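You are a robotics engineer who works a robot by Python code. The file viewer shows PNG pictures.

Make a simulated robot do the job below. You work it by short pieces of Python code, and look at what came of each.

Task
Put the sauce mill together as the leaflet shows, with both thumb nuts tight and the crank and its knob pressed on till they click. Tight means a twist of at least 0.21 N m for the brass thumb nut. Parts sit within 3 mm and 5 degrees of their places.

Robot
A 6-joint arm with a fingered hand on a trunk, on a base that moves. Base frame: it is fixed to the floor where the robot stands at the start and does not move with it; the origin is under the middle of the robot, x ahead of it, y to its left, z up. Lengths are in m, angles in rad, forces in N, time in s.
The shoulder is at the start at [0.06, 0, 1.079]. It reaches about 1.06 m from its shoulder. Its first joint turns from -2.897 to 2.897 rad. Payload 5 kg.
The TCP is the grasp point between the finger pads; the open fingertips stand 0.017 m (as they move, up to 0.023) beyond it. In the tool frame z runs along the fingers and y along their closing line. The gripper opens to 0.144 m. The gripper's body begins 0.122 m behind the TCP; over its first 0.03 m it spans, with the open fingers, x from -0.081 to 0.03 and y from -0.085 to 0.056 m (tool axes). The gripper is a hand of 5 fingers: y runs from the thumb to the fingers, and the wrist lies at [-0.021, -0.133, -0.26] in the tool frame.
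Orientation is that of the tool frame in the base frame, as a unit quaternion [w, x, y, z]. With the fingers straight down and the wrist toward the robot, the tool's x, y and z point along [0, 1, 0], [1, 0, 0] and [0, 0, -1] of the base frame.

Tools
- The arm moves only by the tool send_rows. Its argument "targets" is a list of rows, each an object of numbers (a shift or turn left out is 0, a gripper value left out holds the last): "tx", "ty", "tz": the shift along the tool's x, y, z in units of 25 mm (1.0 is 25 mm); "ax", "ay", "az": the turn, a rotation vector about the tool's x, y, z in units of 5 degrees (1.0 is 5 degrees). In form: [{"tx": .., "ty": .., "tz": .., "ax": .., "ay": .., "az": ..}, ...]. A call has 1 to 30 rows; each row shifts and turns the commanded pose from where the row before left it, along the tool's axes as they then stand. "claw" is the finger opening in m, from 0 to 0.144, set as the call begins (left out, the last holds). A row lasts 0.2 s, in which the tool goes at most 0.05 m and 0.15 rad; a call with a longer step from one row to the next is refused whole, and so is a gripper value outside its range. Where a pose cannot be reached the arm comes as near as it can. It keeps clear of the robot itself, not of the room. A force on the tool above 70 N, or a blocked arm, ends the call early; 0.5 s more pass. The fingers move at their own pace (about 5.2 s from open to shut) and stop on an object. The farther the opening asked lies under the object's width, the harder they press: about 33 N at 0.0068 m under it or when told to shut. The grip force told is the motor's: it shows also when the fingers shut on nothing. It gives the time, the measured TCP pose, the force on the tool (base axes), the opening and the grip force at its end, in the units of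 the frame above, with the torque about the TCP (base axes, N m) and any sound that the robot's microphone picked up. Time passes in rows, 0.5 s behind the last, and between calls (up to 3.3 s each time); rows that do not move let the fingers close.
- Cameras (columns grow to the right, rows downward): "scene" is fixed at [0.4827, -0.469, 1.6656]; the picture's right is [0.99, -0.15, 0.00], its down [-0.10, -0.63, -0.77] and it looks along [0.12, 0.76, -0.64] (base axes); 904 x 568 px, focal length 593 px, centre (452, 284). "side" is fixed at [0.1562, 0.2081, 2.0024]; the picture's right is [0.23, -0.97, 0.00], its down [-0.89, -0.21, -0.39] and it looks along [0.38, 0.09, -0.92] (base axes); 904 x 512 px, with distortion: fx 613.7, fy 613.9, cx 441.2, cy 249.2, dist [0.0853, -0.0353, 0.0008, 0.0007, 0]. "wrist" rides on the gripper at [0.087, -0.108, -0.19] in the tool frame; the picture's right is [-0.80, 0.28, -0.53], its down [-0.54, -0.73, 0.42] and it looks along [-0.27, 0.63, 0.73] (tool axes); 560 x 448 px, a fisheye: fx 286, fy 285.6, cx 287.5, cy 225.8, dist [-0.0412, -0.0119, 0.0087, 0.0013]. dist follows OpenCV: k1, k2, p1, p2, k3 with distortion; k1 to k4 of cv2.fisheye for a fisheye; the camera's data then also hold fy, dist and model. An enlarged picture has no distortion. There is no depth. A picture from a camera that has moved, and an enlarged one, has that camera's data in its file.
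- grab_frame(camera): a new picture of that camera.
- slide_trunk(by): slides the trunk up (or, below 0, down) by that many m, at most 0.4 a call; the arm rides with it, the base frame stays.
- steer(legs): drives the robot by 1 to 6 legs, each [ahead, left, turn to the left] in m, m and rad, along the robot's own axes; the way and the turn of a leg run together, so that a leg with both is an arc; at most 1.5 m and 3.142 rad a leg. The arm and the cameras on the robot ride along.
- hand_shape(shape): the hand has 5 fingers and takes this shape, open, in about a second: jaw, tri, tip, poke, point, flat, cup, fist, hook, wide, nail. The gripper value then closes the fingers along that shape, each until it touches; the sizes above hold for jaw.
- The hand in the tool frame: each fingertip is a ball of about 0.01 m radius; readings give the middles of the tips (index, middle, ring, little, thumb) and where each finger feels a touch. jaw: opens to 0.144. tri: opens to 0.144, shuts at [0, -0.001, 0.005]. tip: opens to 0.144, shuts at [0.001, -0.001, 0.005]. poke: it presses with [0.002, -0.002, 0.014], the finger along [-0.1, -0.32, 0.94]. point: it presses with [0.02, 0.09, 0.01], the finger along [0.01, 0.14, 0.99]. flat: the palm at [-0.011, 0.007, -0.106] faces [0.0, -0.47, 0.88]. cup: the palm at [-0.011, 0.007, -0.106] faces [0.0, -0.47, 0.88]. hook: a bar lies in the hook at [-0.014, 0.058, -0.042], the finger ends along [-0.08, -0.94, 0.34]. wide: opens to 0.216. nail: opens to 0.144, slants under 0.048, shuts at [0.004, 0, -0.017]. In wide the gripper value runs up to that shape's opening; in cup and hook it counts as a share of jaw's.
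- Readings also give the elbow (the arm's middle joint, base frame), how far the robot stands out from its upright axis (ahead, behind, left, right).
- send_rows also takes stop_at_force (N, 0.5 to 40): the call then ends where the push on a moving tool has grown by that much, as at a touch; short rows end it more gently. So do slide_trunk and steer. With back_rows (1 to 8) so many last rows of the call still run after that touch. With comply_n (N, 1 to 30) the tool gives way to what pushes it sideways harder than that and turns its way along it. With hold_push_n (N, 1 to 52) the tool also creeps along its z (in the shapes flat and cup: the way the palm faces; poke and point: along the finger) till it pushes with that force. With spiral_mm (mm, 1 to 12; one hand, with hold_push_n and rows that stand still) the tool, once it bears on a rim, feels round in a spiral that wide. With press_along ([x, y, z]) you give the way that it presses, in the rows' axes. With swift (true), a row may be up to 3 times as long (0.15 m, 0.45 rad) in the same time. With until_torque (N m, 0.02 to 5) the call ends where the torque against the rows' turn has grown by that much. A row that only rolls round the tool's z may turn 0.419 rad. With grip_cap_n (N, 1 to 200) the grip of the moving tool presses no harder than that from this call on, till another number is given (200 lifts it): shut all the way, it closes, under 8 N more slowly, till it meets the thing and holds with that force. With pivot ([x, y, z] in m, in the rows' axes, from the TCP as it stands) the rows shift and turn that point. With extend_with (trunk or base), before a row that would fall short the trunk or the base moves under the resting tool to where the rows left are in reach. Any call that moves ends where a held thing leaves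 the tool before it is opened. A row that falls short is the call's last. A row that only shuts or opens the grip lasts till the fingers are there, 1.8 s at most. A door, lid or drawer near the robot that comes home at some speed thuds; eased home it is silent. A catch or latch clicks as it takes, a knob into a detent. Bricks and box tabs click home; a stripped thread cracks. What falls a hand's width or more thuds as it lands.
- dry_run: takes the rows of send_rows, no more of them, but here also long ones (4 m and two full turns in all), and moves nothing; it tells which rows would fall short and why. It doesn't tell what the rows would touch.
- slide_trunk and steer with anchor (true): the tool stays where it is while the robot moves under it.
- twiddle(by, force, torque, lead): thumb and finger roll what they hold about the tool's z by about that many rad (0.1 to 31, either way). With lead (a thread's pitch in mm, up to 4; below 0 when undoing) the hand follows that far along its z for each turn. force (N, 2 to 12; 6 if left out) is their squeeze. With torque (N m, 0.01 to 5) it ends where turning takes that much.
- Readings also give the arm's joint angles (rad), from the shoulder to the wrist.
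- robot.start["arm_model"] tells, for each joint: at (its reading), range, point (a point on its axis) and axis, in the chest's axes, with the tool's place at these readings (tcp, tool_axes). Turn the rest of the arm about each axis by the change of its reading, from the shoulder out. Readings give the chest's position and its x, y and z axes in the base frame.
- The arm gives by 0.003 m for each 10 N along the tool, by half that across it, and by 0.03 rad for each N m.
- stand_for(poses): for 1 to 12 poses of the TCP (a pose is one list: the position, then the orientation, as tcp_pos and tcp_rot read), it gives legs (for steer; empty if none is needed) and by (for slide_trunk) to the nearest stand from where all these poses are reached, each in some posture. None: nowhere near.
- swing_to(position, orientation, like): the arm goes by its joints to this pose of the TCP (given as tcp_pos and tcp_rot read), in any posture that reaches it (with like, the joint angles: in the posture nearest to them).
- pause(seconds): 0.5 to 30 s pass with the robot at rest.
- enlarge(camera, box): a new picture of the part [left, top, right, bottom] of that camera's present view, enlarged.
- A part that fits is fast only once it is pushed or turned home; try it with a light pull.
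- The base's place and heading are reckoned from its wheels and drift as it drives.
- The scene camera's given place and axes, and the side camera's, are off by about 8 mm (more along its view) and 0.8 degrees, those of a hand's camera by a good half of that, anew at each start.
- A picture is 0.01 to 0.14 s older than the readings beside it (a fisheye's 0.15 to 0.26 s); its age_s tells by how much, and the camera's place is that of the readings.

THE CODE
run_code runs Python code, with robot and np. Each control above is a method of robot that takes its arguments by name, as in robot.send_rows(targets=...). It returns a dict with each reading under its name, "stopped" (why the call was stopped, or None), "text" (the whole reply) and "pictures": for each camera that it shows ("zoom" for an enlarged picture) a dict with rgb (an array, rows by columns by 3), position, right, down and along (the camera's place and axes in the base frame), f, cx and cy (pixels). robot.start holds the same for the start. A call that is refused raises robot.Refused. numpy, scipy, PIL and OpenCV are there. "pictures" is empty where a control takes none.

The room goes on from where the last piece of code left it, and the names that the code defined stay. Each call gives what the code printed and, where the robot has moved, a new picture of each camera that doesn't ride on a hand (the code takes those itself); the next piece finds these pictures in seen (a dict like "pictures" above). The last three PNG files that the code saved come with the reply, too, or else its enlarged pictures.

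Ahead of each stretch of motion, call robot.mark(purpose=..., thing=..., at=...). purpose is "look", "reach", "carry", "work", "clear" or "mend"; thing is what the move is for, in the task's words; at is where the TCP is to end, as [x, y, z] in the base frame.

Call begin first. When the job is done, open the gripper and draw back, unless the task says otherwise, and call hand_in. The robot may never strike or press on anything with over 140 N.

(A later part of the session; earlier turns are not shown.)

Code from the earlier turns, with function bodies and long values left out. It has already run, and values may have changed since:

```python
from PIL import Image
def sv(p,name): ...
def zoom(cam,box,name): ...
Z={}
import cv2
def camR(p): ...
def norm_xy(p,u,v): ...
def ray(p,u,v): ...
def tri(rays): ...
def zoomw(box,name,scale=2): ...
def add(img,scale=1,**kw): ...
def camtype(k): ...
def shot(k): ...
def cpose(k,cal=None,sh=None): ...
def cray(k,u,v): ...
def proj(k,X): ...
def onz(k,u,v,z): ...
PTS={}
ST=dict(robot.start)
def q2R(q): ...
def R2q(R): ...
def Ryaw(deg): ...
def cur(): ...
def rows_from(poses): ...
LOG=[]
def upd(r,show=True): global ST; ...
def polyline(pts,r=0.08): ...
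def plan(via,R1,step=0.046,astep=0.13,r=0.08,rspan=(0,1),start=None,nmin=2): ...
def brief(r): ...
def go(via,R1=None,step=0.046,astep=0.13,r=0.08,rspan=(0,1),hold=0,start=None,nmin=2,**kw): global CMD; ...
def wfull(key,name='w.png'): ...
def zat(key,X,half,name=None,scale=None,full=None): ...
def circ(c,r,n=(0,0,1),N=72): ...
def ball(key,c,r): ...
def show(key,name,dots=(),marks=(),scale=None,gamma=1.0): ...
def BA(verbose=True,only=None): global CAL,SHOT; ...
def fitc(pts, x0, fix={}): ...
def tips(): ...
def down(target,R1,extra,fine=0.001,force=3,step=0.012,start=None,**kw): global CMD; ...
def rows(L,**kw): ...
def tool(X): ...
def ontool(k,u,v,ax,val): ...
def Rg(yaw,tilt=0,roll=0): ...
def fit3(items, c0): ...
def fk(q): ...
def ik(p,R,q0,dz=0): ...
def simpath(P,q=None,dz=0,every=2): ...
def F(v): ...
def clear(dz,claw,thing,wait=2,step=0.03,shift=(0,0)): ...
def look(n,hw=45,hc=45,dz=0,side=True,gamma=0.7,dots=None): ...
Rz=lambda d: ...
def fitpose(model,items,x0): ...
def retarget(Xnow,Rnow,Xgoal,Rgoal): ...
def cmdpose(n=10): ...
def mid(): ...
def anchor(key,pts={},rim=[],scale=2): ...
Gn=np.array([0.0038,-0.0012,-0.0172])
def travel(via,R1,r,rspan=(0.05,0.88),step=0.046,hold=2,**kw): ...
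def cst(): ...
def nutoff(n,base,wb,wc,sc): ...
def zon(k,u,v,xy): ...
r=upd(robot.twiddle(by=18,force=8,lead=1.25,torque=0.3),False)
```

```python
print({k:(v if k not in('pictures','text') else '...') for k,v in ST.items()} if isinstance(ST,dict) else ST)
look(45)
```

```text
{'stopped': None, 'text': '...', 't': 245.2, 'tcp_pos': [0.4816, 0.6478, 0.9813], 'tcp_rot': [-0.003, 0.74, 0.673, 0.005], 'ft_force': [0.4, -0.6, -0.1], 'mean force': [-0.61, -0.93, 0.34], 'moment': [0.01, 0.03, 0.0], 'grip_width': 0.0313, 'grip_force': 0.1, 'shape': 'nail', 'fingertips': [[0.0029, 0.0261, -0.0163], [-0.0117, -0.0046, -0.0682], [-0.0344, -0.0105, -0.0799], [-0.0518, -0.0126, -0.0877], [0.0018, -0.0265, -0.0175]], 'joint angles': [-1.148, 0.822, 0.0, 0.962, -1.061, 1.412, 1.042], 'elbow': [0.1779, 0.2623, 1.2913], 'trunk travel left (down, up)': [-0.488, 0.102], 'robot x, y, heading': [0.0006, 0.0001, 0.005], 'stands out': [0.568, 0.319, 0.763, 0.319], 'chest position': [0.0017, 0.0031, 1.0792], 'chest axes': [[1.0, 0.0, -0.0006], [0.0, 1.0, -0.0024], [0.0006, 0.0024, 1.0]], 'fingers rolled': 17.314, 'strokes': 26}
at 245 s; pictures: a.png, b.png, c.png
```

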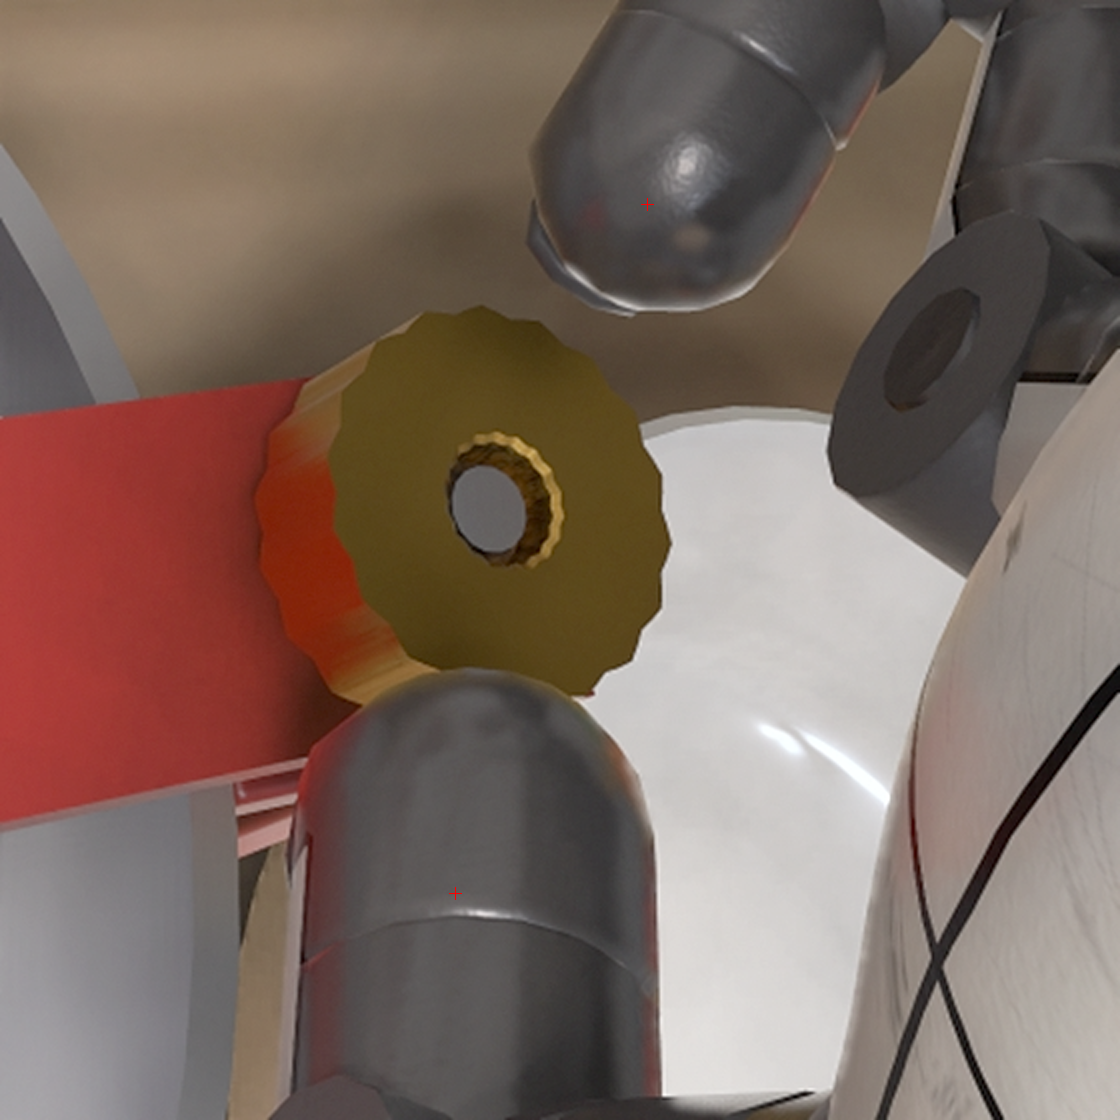

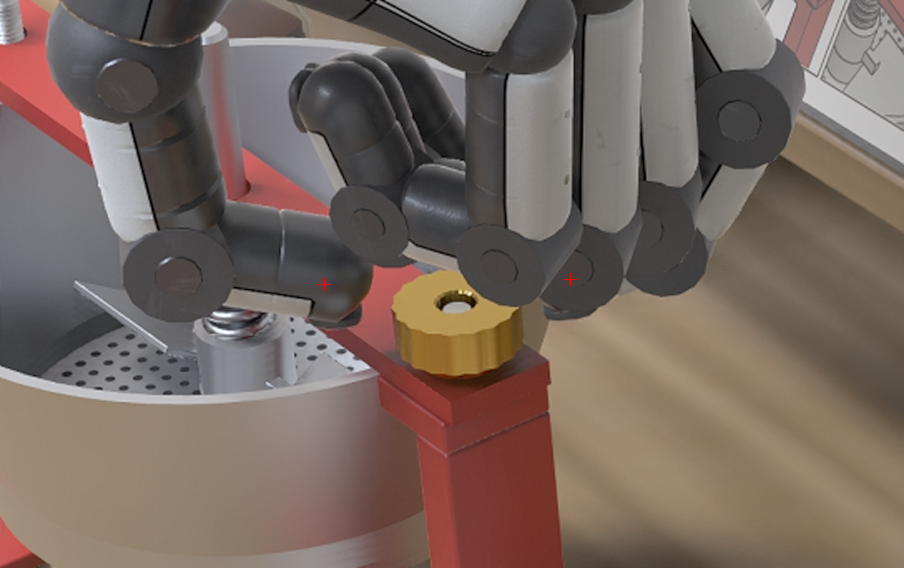

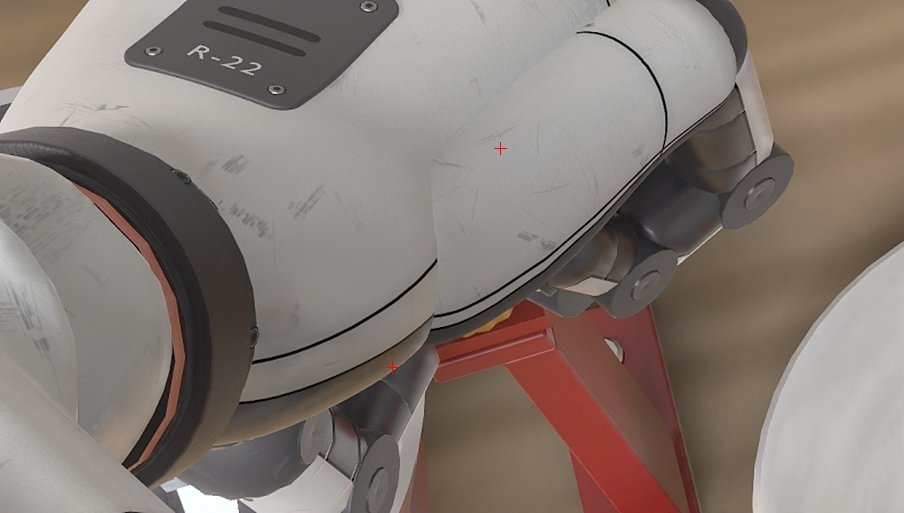

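```python
AXR=np.array([0.4825,0.651])
R1=Rg(46); G=np.array([0.0033,-0.0014,0])
T=np.r_[AXR,0.973]-R1@G
robot.mark(purpose='reach',thing='thumb nut',at=F(T))
st=cmdpose(16)
r=go([T+[0,0,0.008],T],R1,step=0.006,r=0.004,rspan=(0,0.55),start=st,hold=1,claw=0.036,stop_at_force=6)
print(tips())
look(46)
```

```text
cmd-meas [ 0.0005  0.0004  0.0004  0.0011  0.0043 -0.0022] rms 0.00042
t 249.0 stopped None pos [0.485  0.6499 0.9729] yaw 46.21 zax [-0.0015 -0.0037] F [0.3, 0.2, 0.0] M [0.01, 0.03, -0.03] w 0.0339 gf 0.2
  idx [0.0027, 0.0279, -0.0159] thumb [0.0021, -0.029, -0.0177] q [-0.997, 0.637, 0.0, 1.286, -0.384, 0.688, 0.148] chest [0.0018, 0.0028, 1.0792]
  > joints allow a turn about the tool's z of: [1.222, -1.222]
  rows 18 err [-0.0008  0.0002 -0.0001]
(array([0.5024, 0.672 , 0.9887]), array([0.4634, 0.6305, 0.9907]))
at 249 s; pictures: scene, side, a.png, b.png, c.png
```

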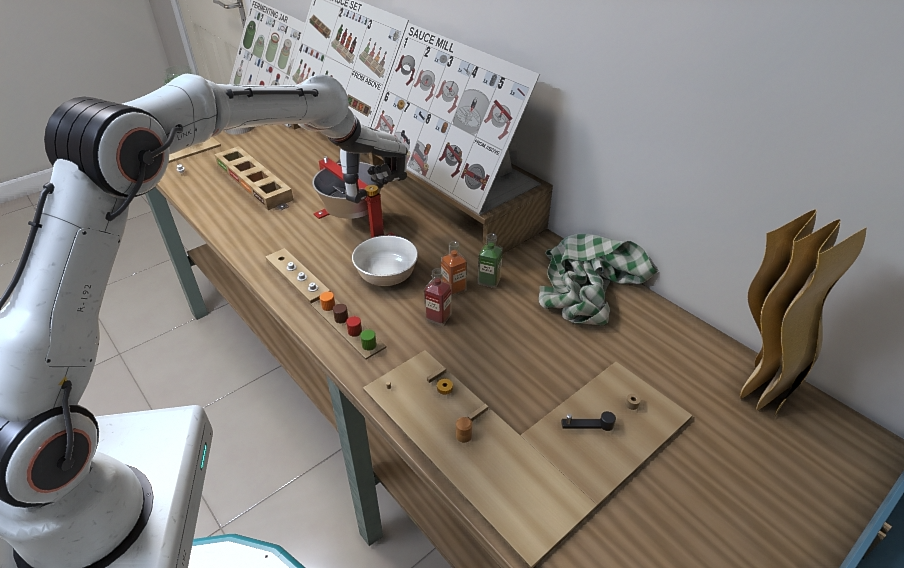

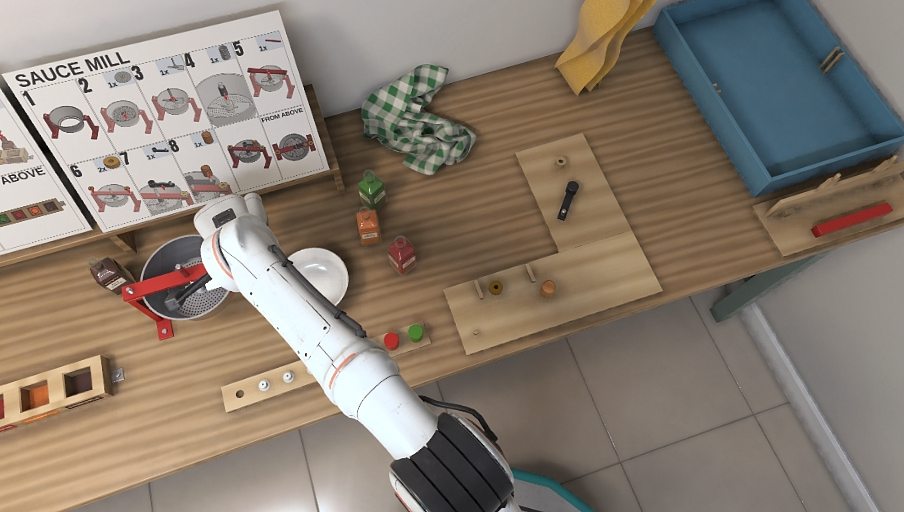

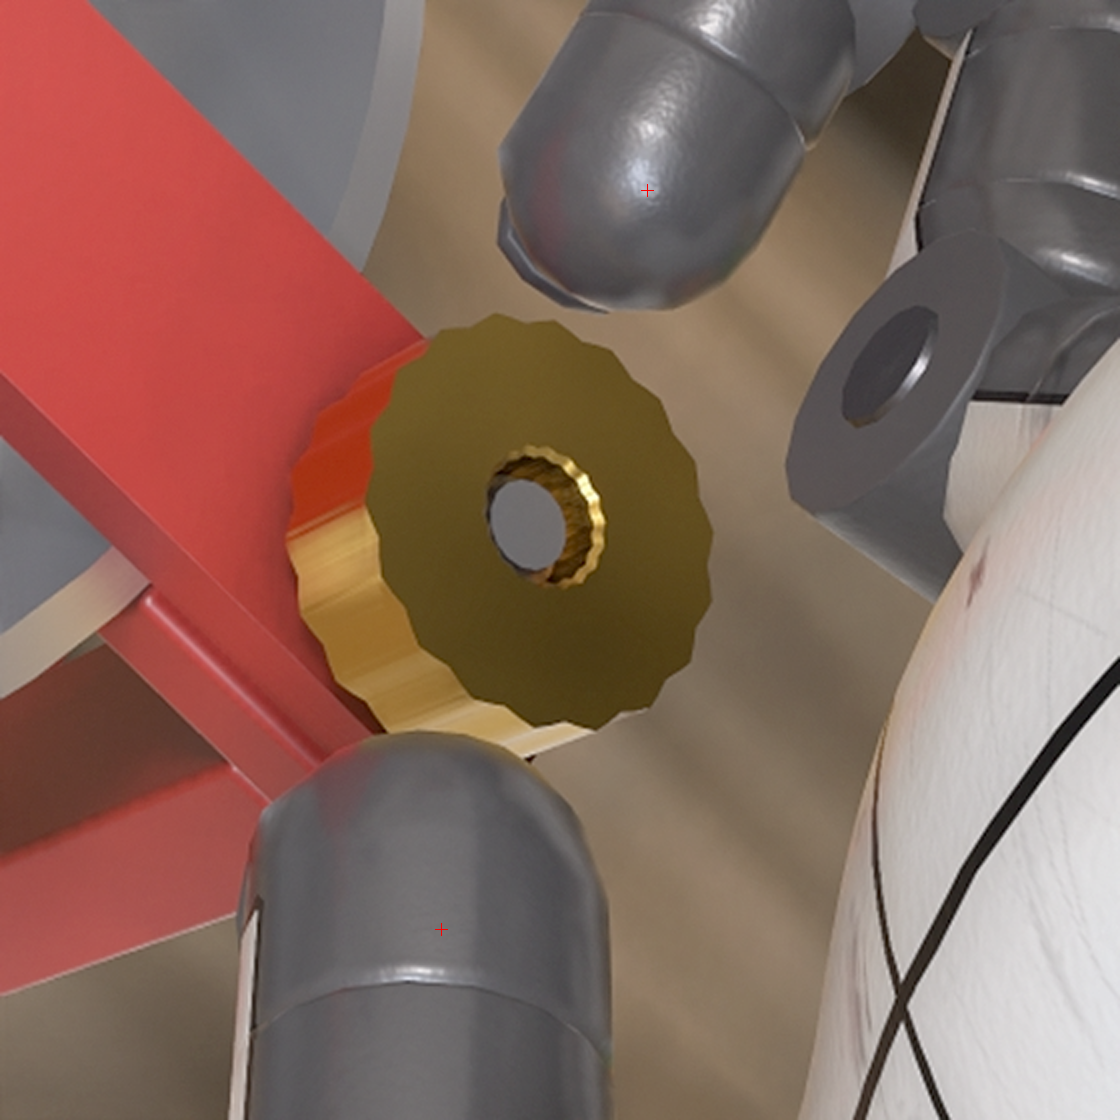

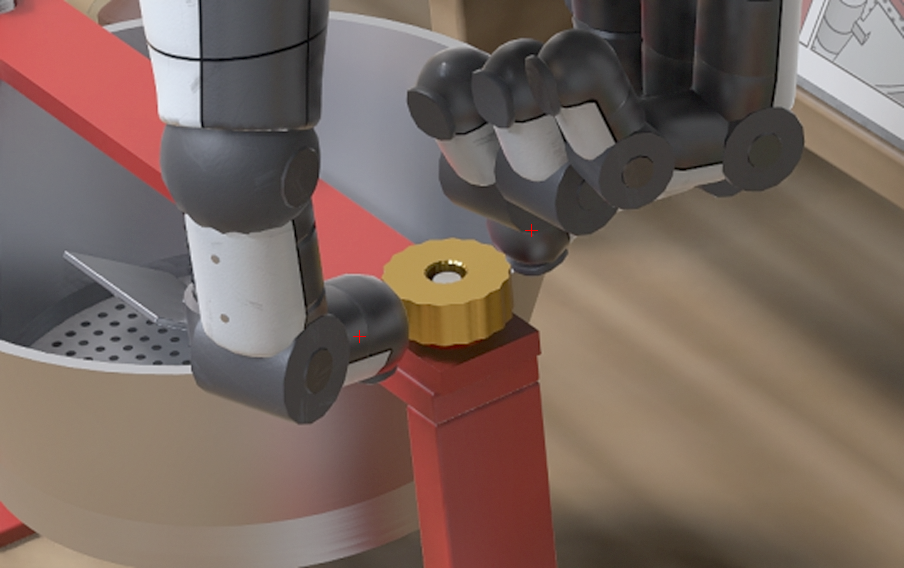

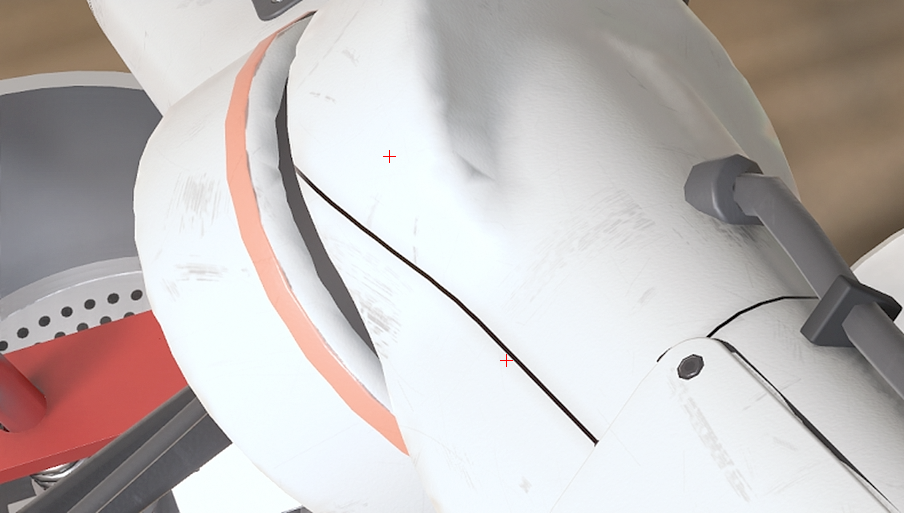

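```python
X=nutoff(46,'baseR',None,(543,519),(446,270)); print(zon('c_t46',446,270,PTS['baseR'][:2]),zon('w46_a',543/2,519/2,PTS['baseR'][:2]))
robot.mark(purpose='work',thing='thumb nut',at=F(cur()[0]))
r=rows([{'tx':0.}]*5,claw=0.0,grip_cap_n=24)
```

```text
nut top [0.4822 0.6523 0.9915] [0.001 0.001] rel base [-0.0008  0.0011  0.0129] tool [ 0.0037 -0.0003 -0.0186]
(np.float64(0.9929), np.float64(0.0)) (np.float64(0.989), np.float64(0.0009))
t 251.2 stopped None pos [0.4852 0.6499 0.9727] yaw 46.21 zax [-0.0015 -0.0037] F [1.5, 0.6, -0.1] M [0.02, 0.0, 0.06] w 0.0216 gf 24.4
  idx [0.0038, 0.0199, -0.0161] thumb [0.0029, -0.0229, -0.0186] q [-0.997, 0.637, 0.0, 1.286, -0.382, 0.688, 0.145] chest [0.0019, 0.0029, 1.0792]
  > mean force: [0.81, 0.34, 0.17]
  > touch: [[0.0028, 0.0132, -0.0124], -, -, -, [0.0018, -0.0143, -0.015]]
  > joints allow a turn about the tool's z of: [1.222, -1.222]
at 251 s; pictures: scene, side
```

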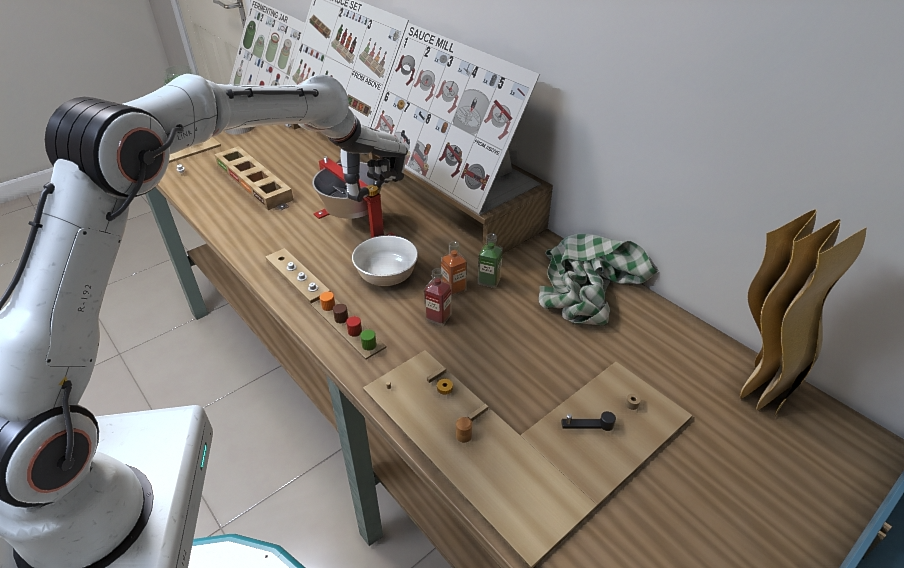

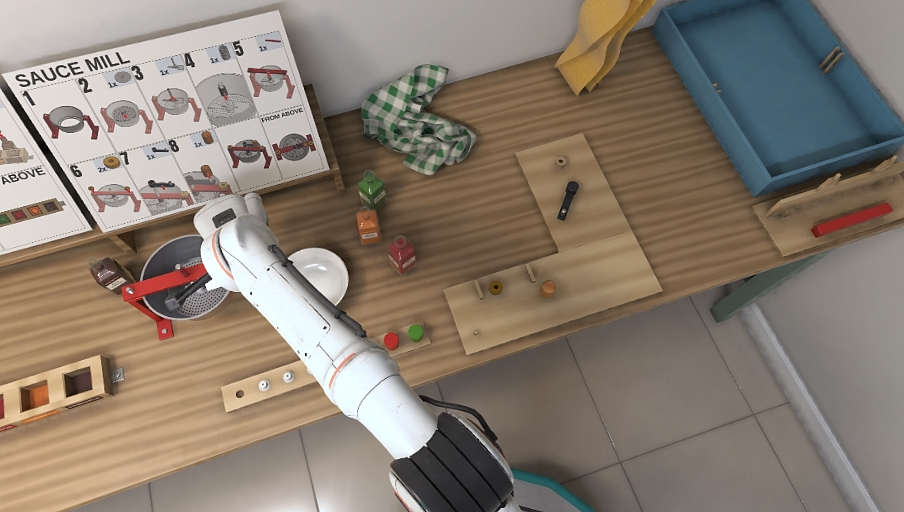

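```python
zat('c_n0',np.r_[AXR,0.988],18); show('c_n0','a.png',gamma=0.7)
PV=[0.0022,-0.0006,-0.016]
r=rows([{'az':0.16}]*30,pivot=PV,until_torque=0.3)
def mz():
    p,R=cur(); M=np.array(ST['moment'])-np.cross(R@np.array(PV),ST['ft_force']); return M[2]
print('Mz about nut',mz())
zat('c_n1',np.r_[AXR,0.988],18); show('c_n1','b.png',gamma=0.7)
```

```text
t 259.9 stopped None pos [0.485  0.6498 0.9733] yaw 22.59 zax [ 0.0006 -0.0028] F [-0.7, 3.4, 1.1] M [-0.12, 0.07, 0.3] w 0.021 gf 23.9
  idx [0.0046, 0.0186, -0.0164] thumb [0.0031, -0.0233, -0.019] q [-1.079, 0.682, 0.0, 1.213, -0.806, 0.934, 0.744] chest [0.0016, 0.0031, 1.0792]
  > touch: [[0.0032, 0.0125, -0.0133], -, -, -, [0.0006, -0.0149, -0.0117]]
  > joints allow a turn about the tool's z of: [0.698, -1.745]
Mz about nut 0.30349513078217366
at 260 s; pictures: scene, side, a.png, b.png
```

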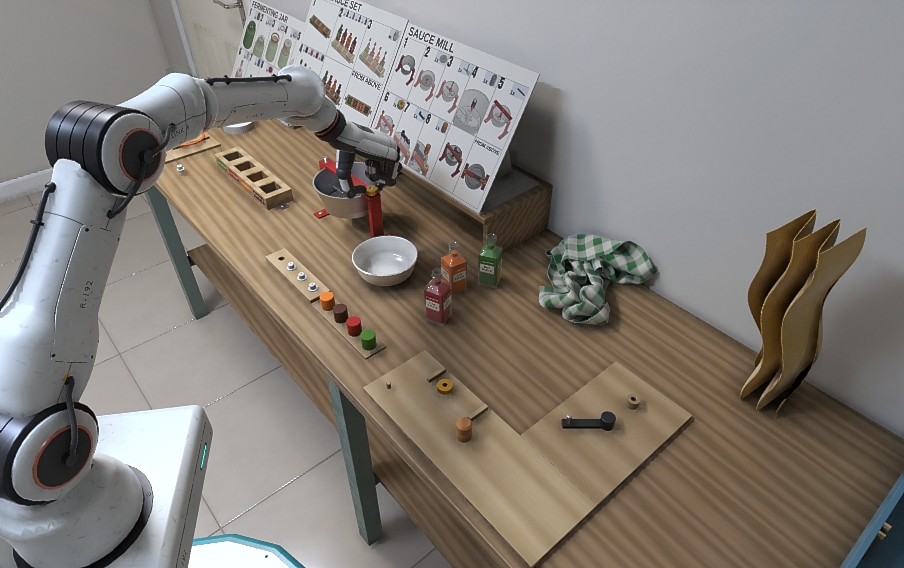

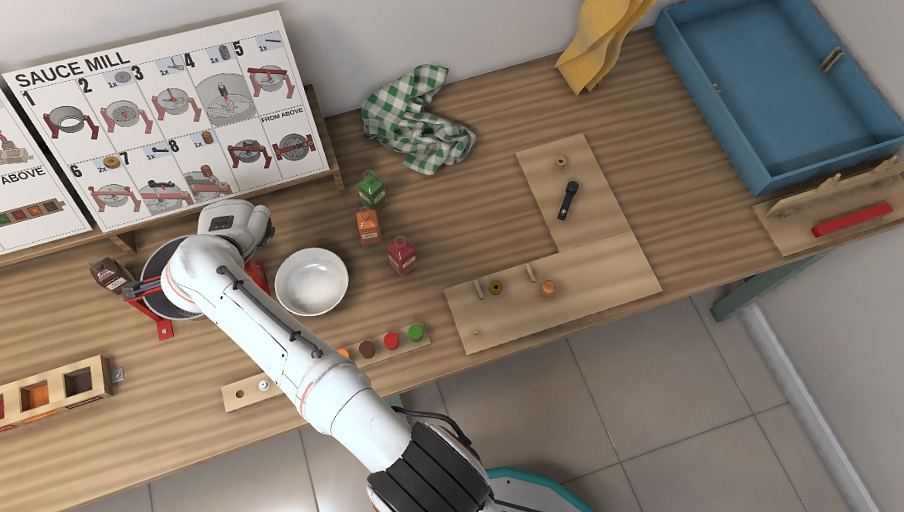

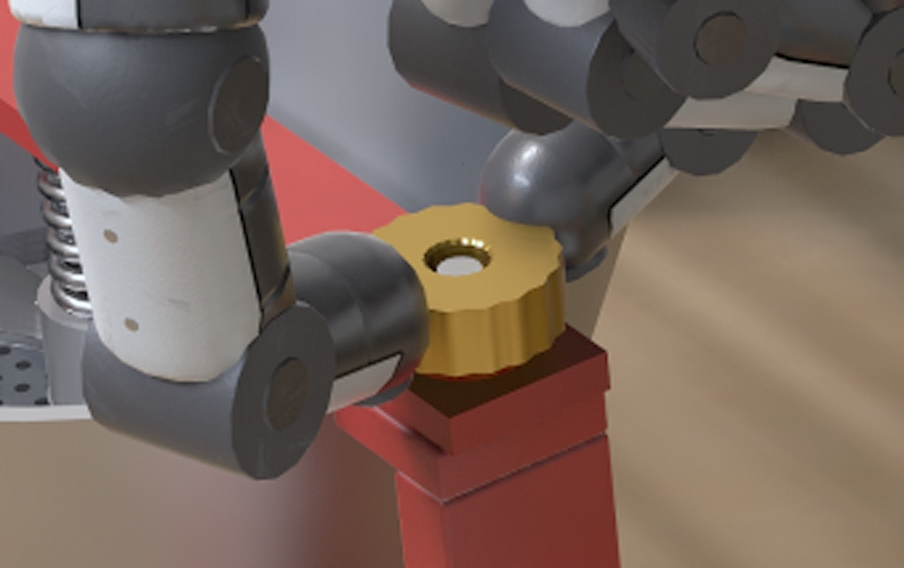

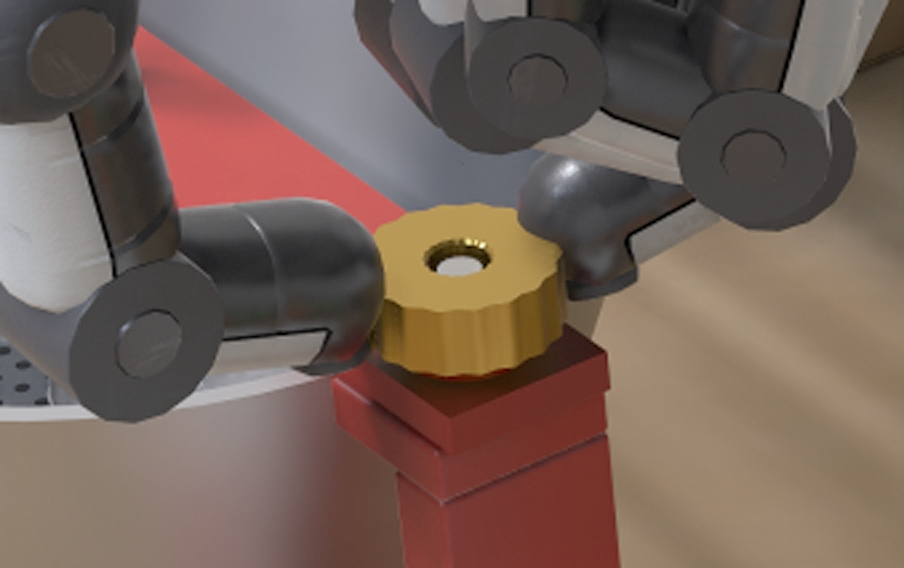

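```python
for i in range(3):
    g=robot.grab_frame(camera='wrist'); print({k:g.get(k) for k in ('t','moment','ft_force')})
look(47,hw=30,hc=20,side=False)
a=Z['c_n0']['rgb'][180:400,360:600]; b=Z['c_n1']['rgb'][180:400,360:600]
im=np.hstack([a,b]); im=(255*(im/255.)**0.6).astype(np.uint8)
Image.fromarray(cv2.resize(im,None,fx=3,fy=3,interpolation=cv2.INTER_CUBIC)).save('c.png')
```

```text
{'t': None, 'moment': None, 'ft_force': None}
{'t': None, 'moment': None, 'ft_force': None}
{'t': None, 'moment': None, 'ft_force': None}
at 260 s; pictures: a.png, b.png, c.png
```

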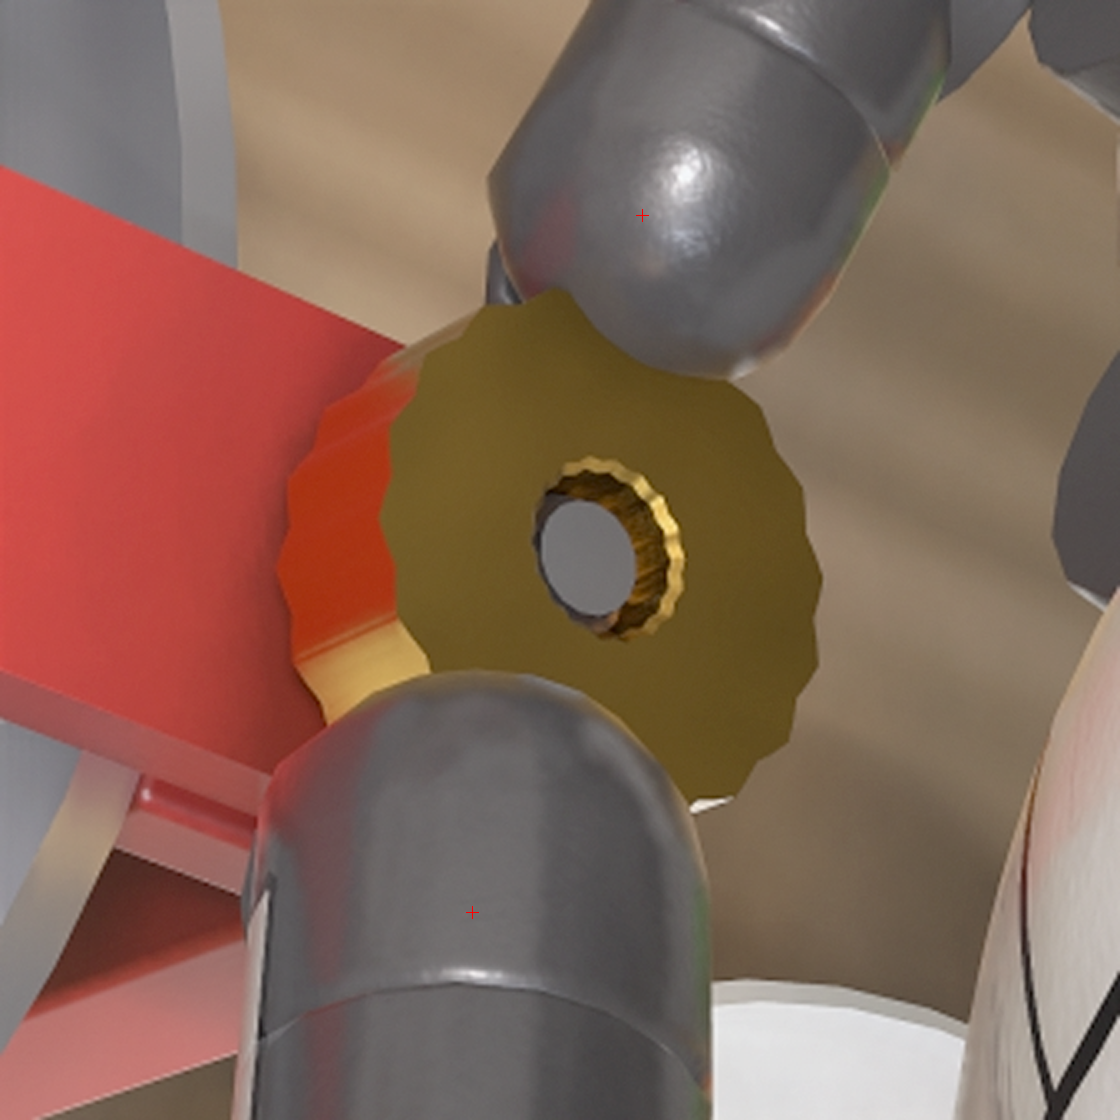

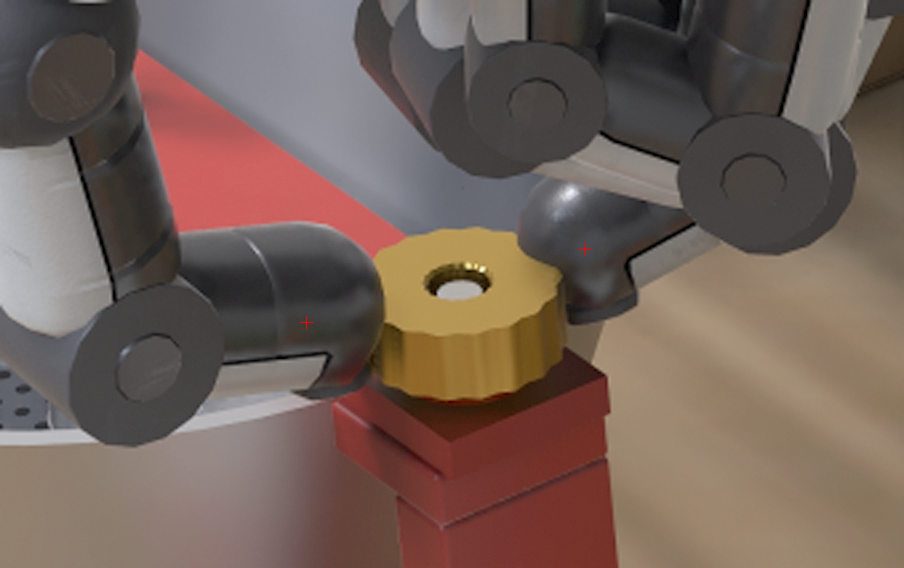

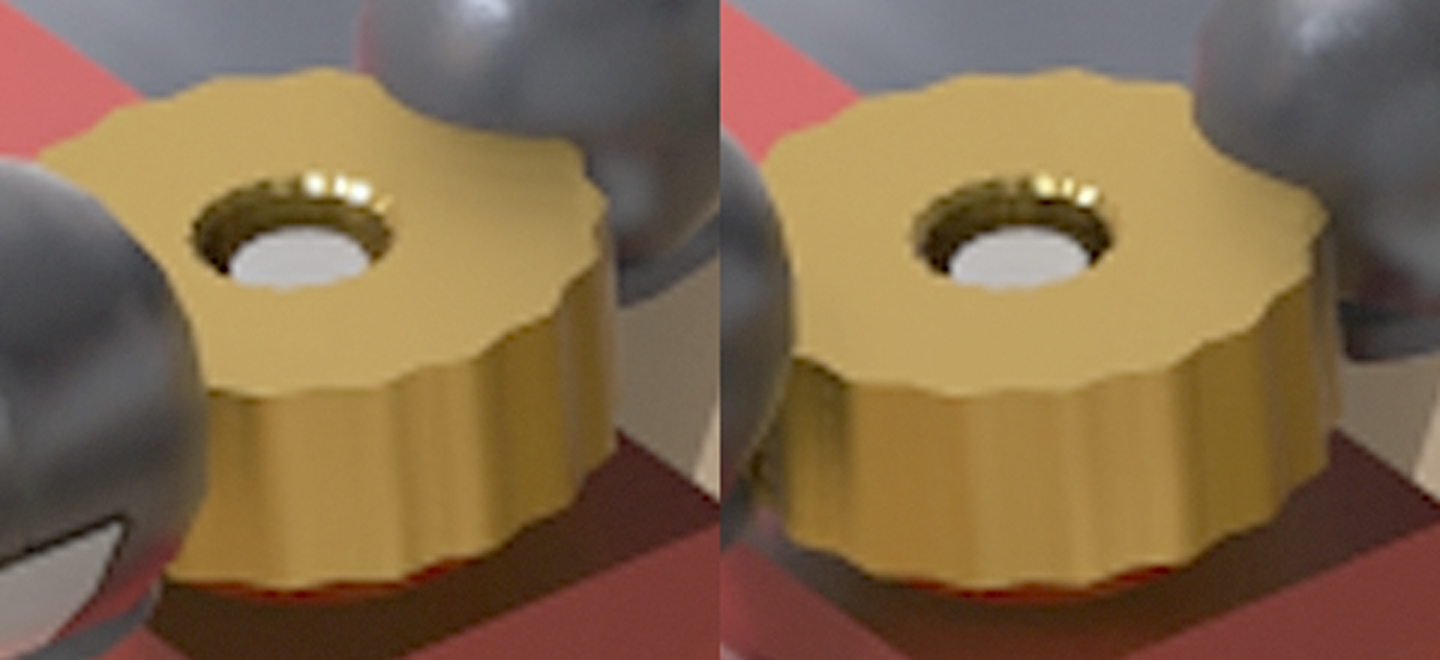

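```python
r=rows([{'az':0.2}]*8,pivot=PV,until_torque=0.12)
print('Mz about nut',mz())
zat('c_n2',np.r_[AXR,0.988],18)
im=np.hstack([Z[k]['rgb'][180:400,360:600] for k in('c_n1','c_n2')]); im=(255*(im/255.)**0.6).astype(np.uint8)
Image.fromarray(cv2.resize(im,None,fx=3,fy=3,interpolation=cv2.INTER_CUBIC)).save('c.png')
```

```text
t 261.7 stopped None pos [0.486  0.6475 0.9735] yaw 14.38 zax [-0.0025 -0.0032] F [-1.0, -5.2, 3.5] M [0.01, 0.09, 0.09] w 0.0199 gf 24.2
  idx [0.0046, 0.0186, -0.0164] thumb [0.0037, -0.0234, -0.018] q [-1.1, 0.717, 0.0, 1.154, -0.895, 1.065, 0.855] chest [0.0016, 0.0026, 1.0793]
  > touch: [[0.0045, 0.0121, -0.016], -, -, -, [0.0029, -0.0154, -0.0126]]
  > joints allow a turn about the tool's z of: [0.698, -1.745]
Mz about nut 0.0823078805008236
at 262 s; pictures: scene, side, c.png
```

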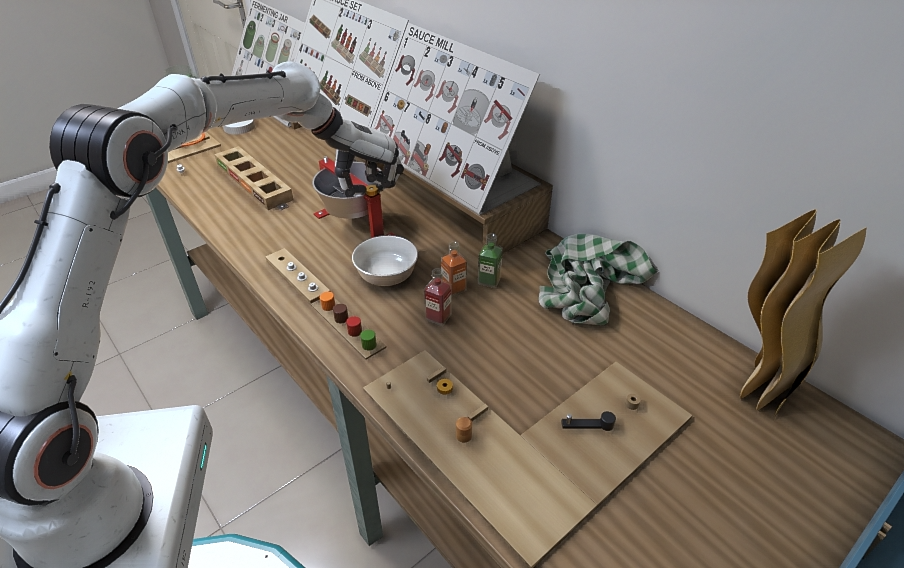

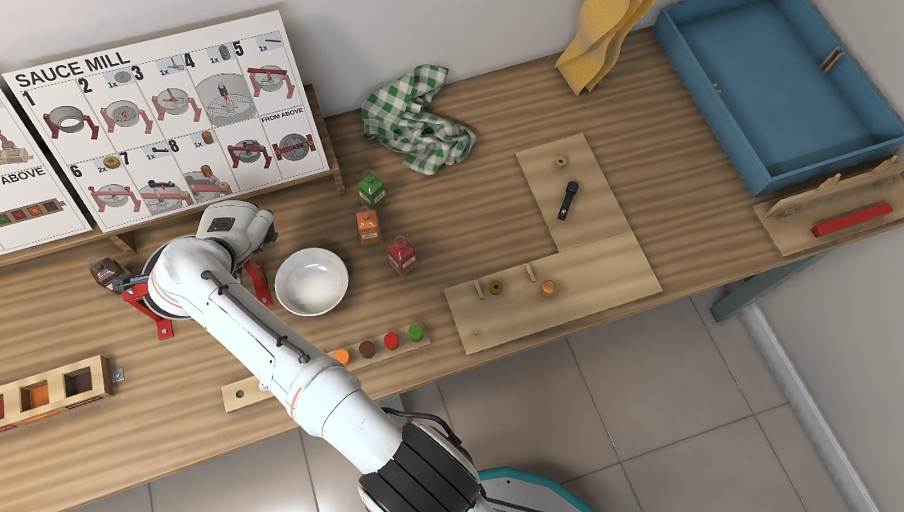

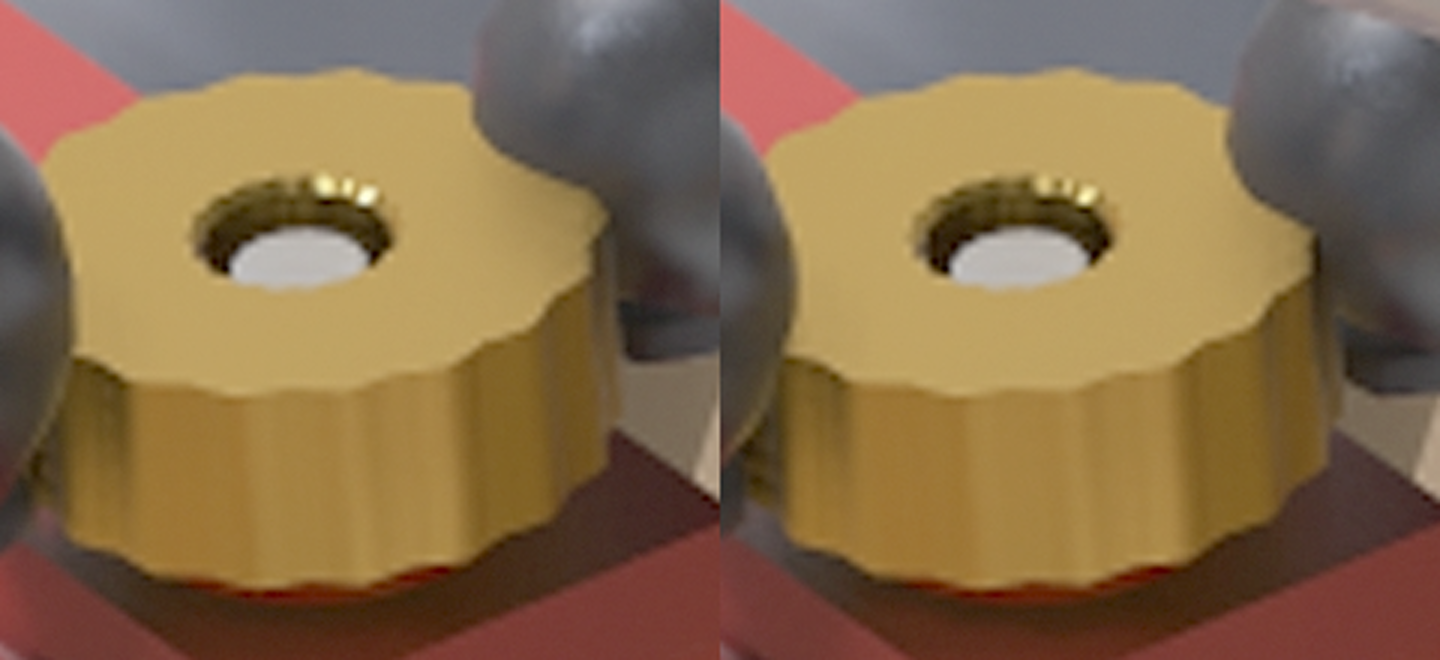

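```python
A=np.array([s['moment']+s['ft_force'] for s in LOG if 'moment' in s and np.linalg.norm(s['ft_force'])<1.6 and s['t']<250])
print(len(A),A.mean(0),A.std(0)); print(np.corrcoef(A.T).round(2)); print(np.sort(A[:,2]))
print(LOG[-2]['text']); print(LOG[-1]['text'])
look(48,hw=30,hc=20,side=False)
```

```text
42 [-0.0074  0.0019 -0.0055  0.081   0.0762 -0.1381] [0.0192 0.0216 0.0178 0.4516 0.4592 0.6517]
[[ 1.   -0.    0.3   0.03  0.24 -0.24]
 [-0.    1.   -0.    0.12 -0.07  0.18]
 [ 0.3  -0.    1.    0.15  0.1  -0.06]
 [ 0.03  0.12  0.15  1.   -0.06 -0.1 ]
 [ 0.24 -0.07  0.1  -0.06  1.    0.05]
 [-0.24  0.18 -0.06 -0.1   0.05  1.  ]]
[-0.04 -0.04 -0.03 -0.03 -0.03 -0.03 -0.03 -0.02 -0.02 -0.02 -0.02 -0.02 -0.01 -0.01 -0.01 -0.01 -0.01 -0.01 -0.01 -0.01 -0.01  0.    0.    0.
  0.    0.    0.    0.    0.    0.    0.01  0.01  0.01  0.01  0.01  0.01  0.01  0.02  0.02  0.02  0.02  0.04]
t: 259.9
tcp_pos: [0.485, 0.6498, 0.9733]
tcp_rot: [0.001, 0.555, 0.832, -0.001]
ft_force: [-0.7, 3.4, 1.1]
moment: [-0.12, 0.07, 0.3]
grip_width: 0.021
grip_force: 23.9
shape: nail
fingertips: [[0.0046, 0.0186, -0.0164], [-0.0116, -0.0032, -0.0839], [-0.0352, -0.0059, -0.0935], [-0.0532, -0.0085, -0.0999], [0.0031, -0.0233, -0.019]]
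touch: [[0.0032, 0.0125, -0.0133], -, -, -, [0.0006, -0.0149, -0.0117]]
joint angles: [-1.079, 0.682, 0.0, 1.213, -0.806, 0.934, 0.744]
elbow: [0.18, 0.2241, 1.3287]
joints allow a turn about the tool's z of: [0.698, -1.745]
trunk travel left (down, up): [-0.488, 0.102]
robot x, y, heading: [0.0006, 0.0001, 0.005]
stands out: [0.56, 0.319, 0.702, 0.319]
chest position: [0.0016, 0.0031, 1.0792]
chest axes: [[1.0, -0.0001, -0.0006], [0.0001, 1.0, -0.0024], [0.0006, 0.0024, 1.0]]
t: 261.7
tcp_pos: [0.486, 0.6475, 0.9735]
tcp_rot: [0.0, 0.613, 0.79, -0.002]
ft_force: [-1.0, -5.2, 3.5]
moment: [0.01, 0.09, 0.09]
grip_width: 0.0199
grip_force: 24.2
shape: nail
fingertips: [[0.0046, 0.0186, -0.0164], [-0.0116, -0.0032, -0.0839], [-0.0352, -0.0059, -0.0935], [-0.0532, -0.0085, -0.0999], [0.0037, -0.0234, -0.018]]
touch: [[0.0045, 0.0121, -0.016], -, -, -, [0.0029, -0.0154, -0.0126]]
joint angles: [-1.1, 0.717, 0.0, 1.154, -0.895, 1.065, 0.855]
elbow: [0.1766, 0.2323, 1.3223]
joints allow a turn about the tool's z of: [0.698, -1.745]
trunk travel left (down, up): [-0.488, 0.102]
robot x, y, heading: [0.0006, 0.0001, 0.005]
stands out: [0.563, 0.319, 0.72, 0.319]
chest position: [0.0016, 0.0026, 1.0793]
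chest axes: [[1.0, 0.0, -0.0005], [0.0, 1.0, -0.0019], [0.0005, 0.0019, 1.0]]
at 262 s; pictures: a.png, b.png
```

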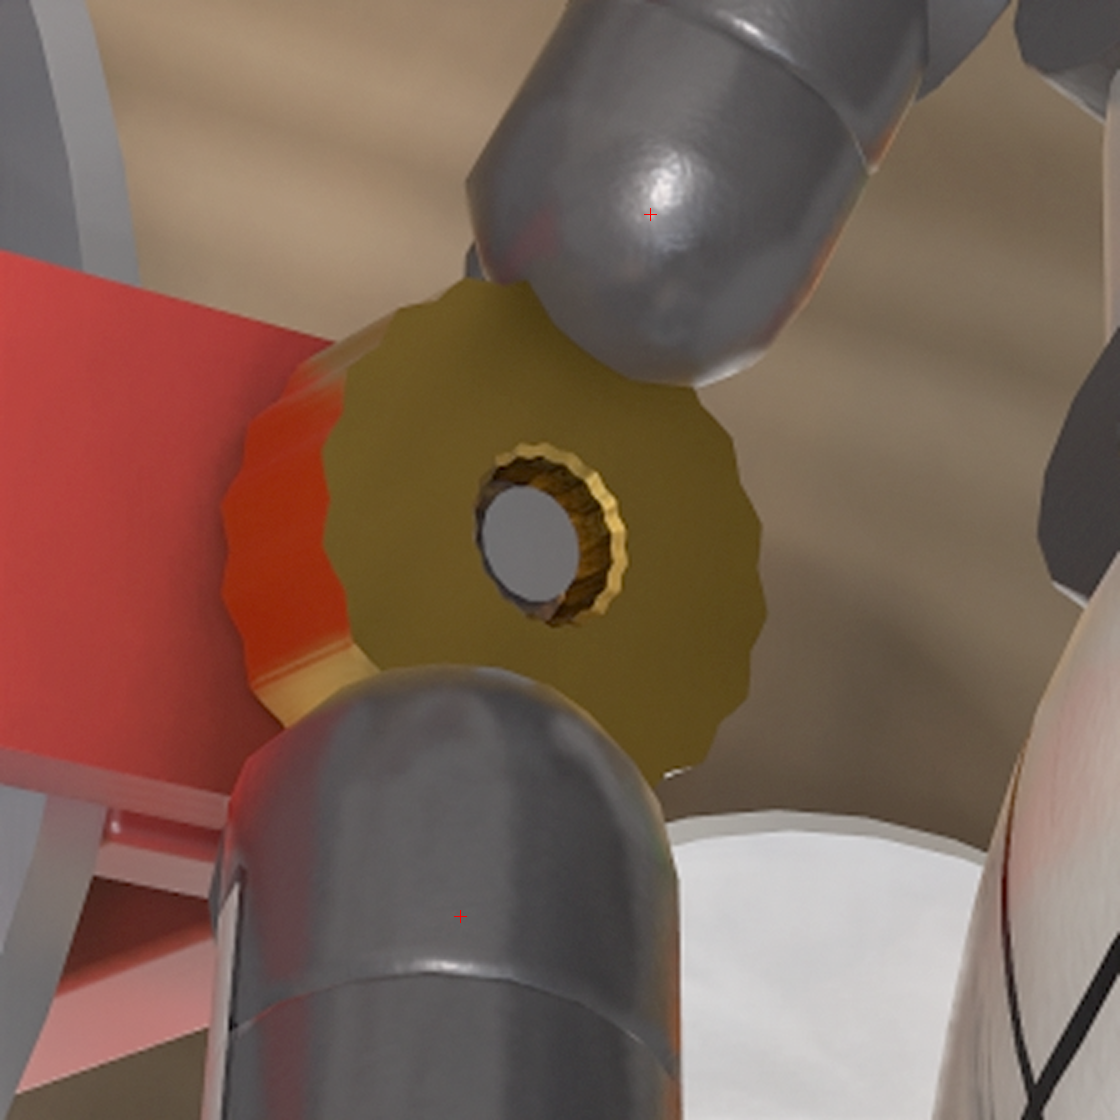

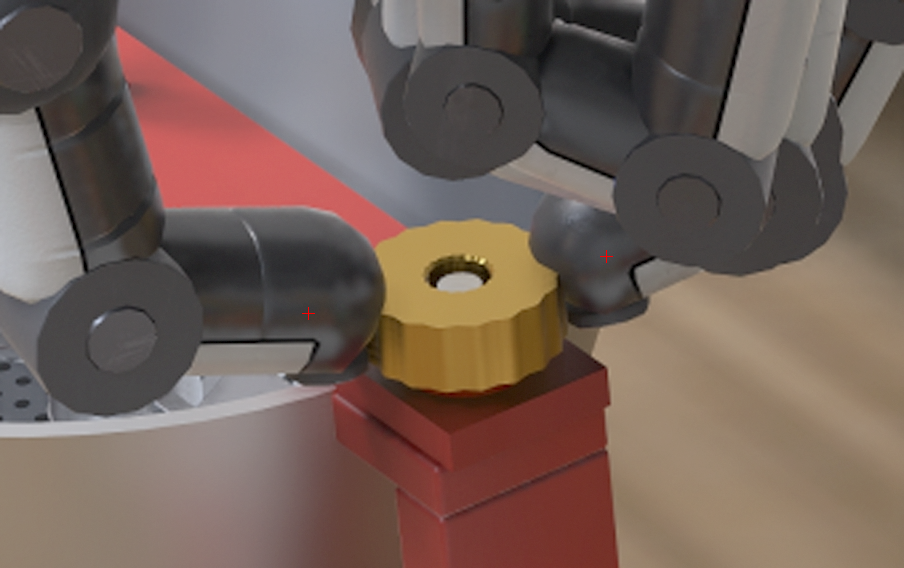

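```python
r=clear(0.03,0.043,'thumb nut',wait=2,step=0.02)
R1=Rg(42); T=PTS['nut2']+[0,0,0.004]-R1@Gn; print(T,Gn)
robot.mark(purpose='reach',thing='thumb nut',at=F(T))
p=cur()[0]
r=travel([np.r_[p[:2],1.04],np.r_[T[:2],1.04],T],R1,[0.03,0.12],claw=0.043)
print(tips())
look(49)
```

```text
t 264.9 stopped None pos [0.485  0.6477 1.0017] yaw 13.97 zax [0.0028 0.0003] F [-0.8, 0.5, -1.1] M [-0.01, 0.0, -0.02] w 0.042 gf 0.0
  idx [0.0021, 0.032, -0.0161] thumb [0.002, -0.0332, -0.018] q [-1.101, 0.695, 0.0, 1.124, -0.897, 1.119, 0.813] chest [0.0017, 0.0029, 1.0792]
  > joints allow a turn about the tool's z of: [0.524, -1.745]
[0.5806 0.1914 0.8513] [ 0.0038 -0.0012 -0.0172]
cmd-meas [ 0.0003  0.0014  0.001   0.003   0.0001 -0.0003] rms 0.00038
0 [0.485 0.649 1.003] [-1.1   0.7   1.12 -0.9   1.12  0.81] 0.0
18 [0.581 0.191 0.851] [-0.19  0.33  2.12  1.12  0.39 -1.75] 0.0
19 every row is in reach
t 269.5 stopped None pos [0.5806 0.1917 0.8516] yaw 41.99 zax [0. 0.] F [-0.7, 0.5, 0.1] M [-0.01, 0.04, -0.02] w 0.042 gf 0.1
  idx [0.0021, 0.032, -0.0161] thumb [0.002, -0.0332, -0.018] q [-0.194, 0.323, 0.0, 2.121, 1.103, 0.387, -1.728] chest [0.0014, 0.0007, 1.0785]
  > mean force: [0.04, -0.03, -0.57]
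  > joints allow a turn about the tool's z of: [0.175, -1.745]
  rows 20 err [-0.      0.0003  0.0003]
(array([0.603 , 0.2147, 0.8677]), array([0.5546, 0.171 , 0.8696]))
at 270 s; pictures: scene, side, a.png, b.png, c.png
```

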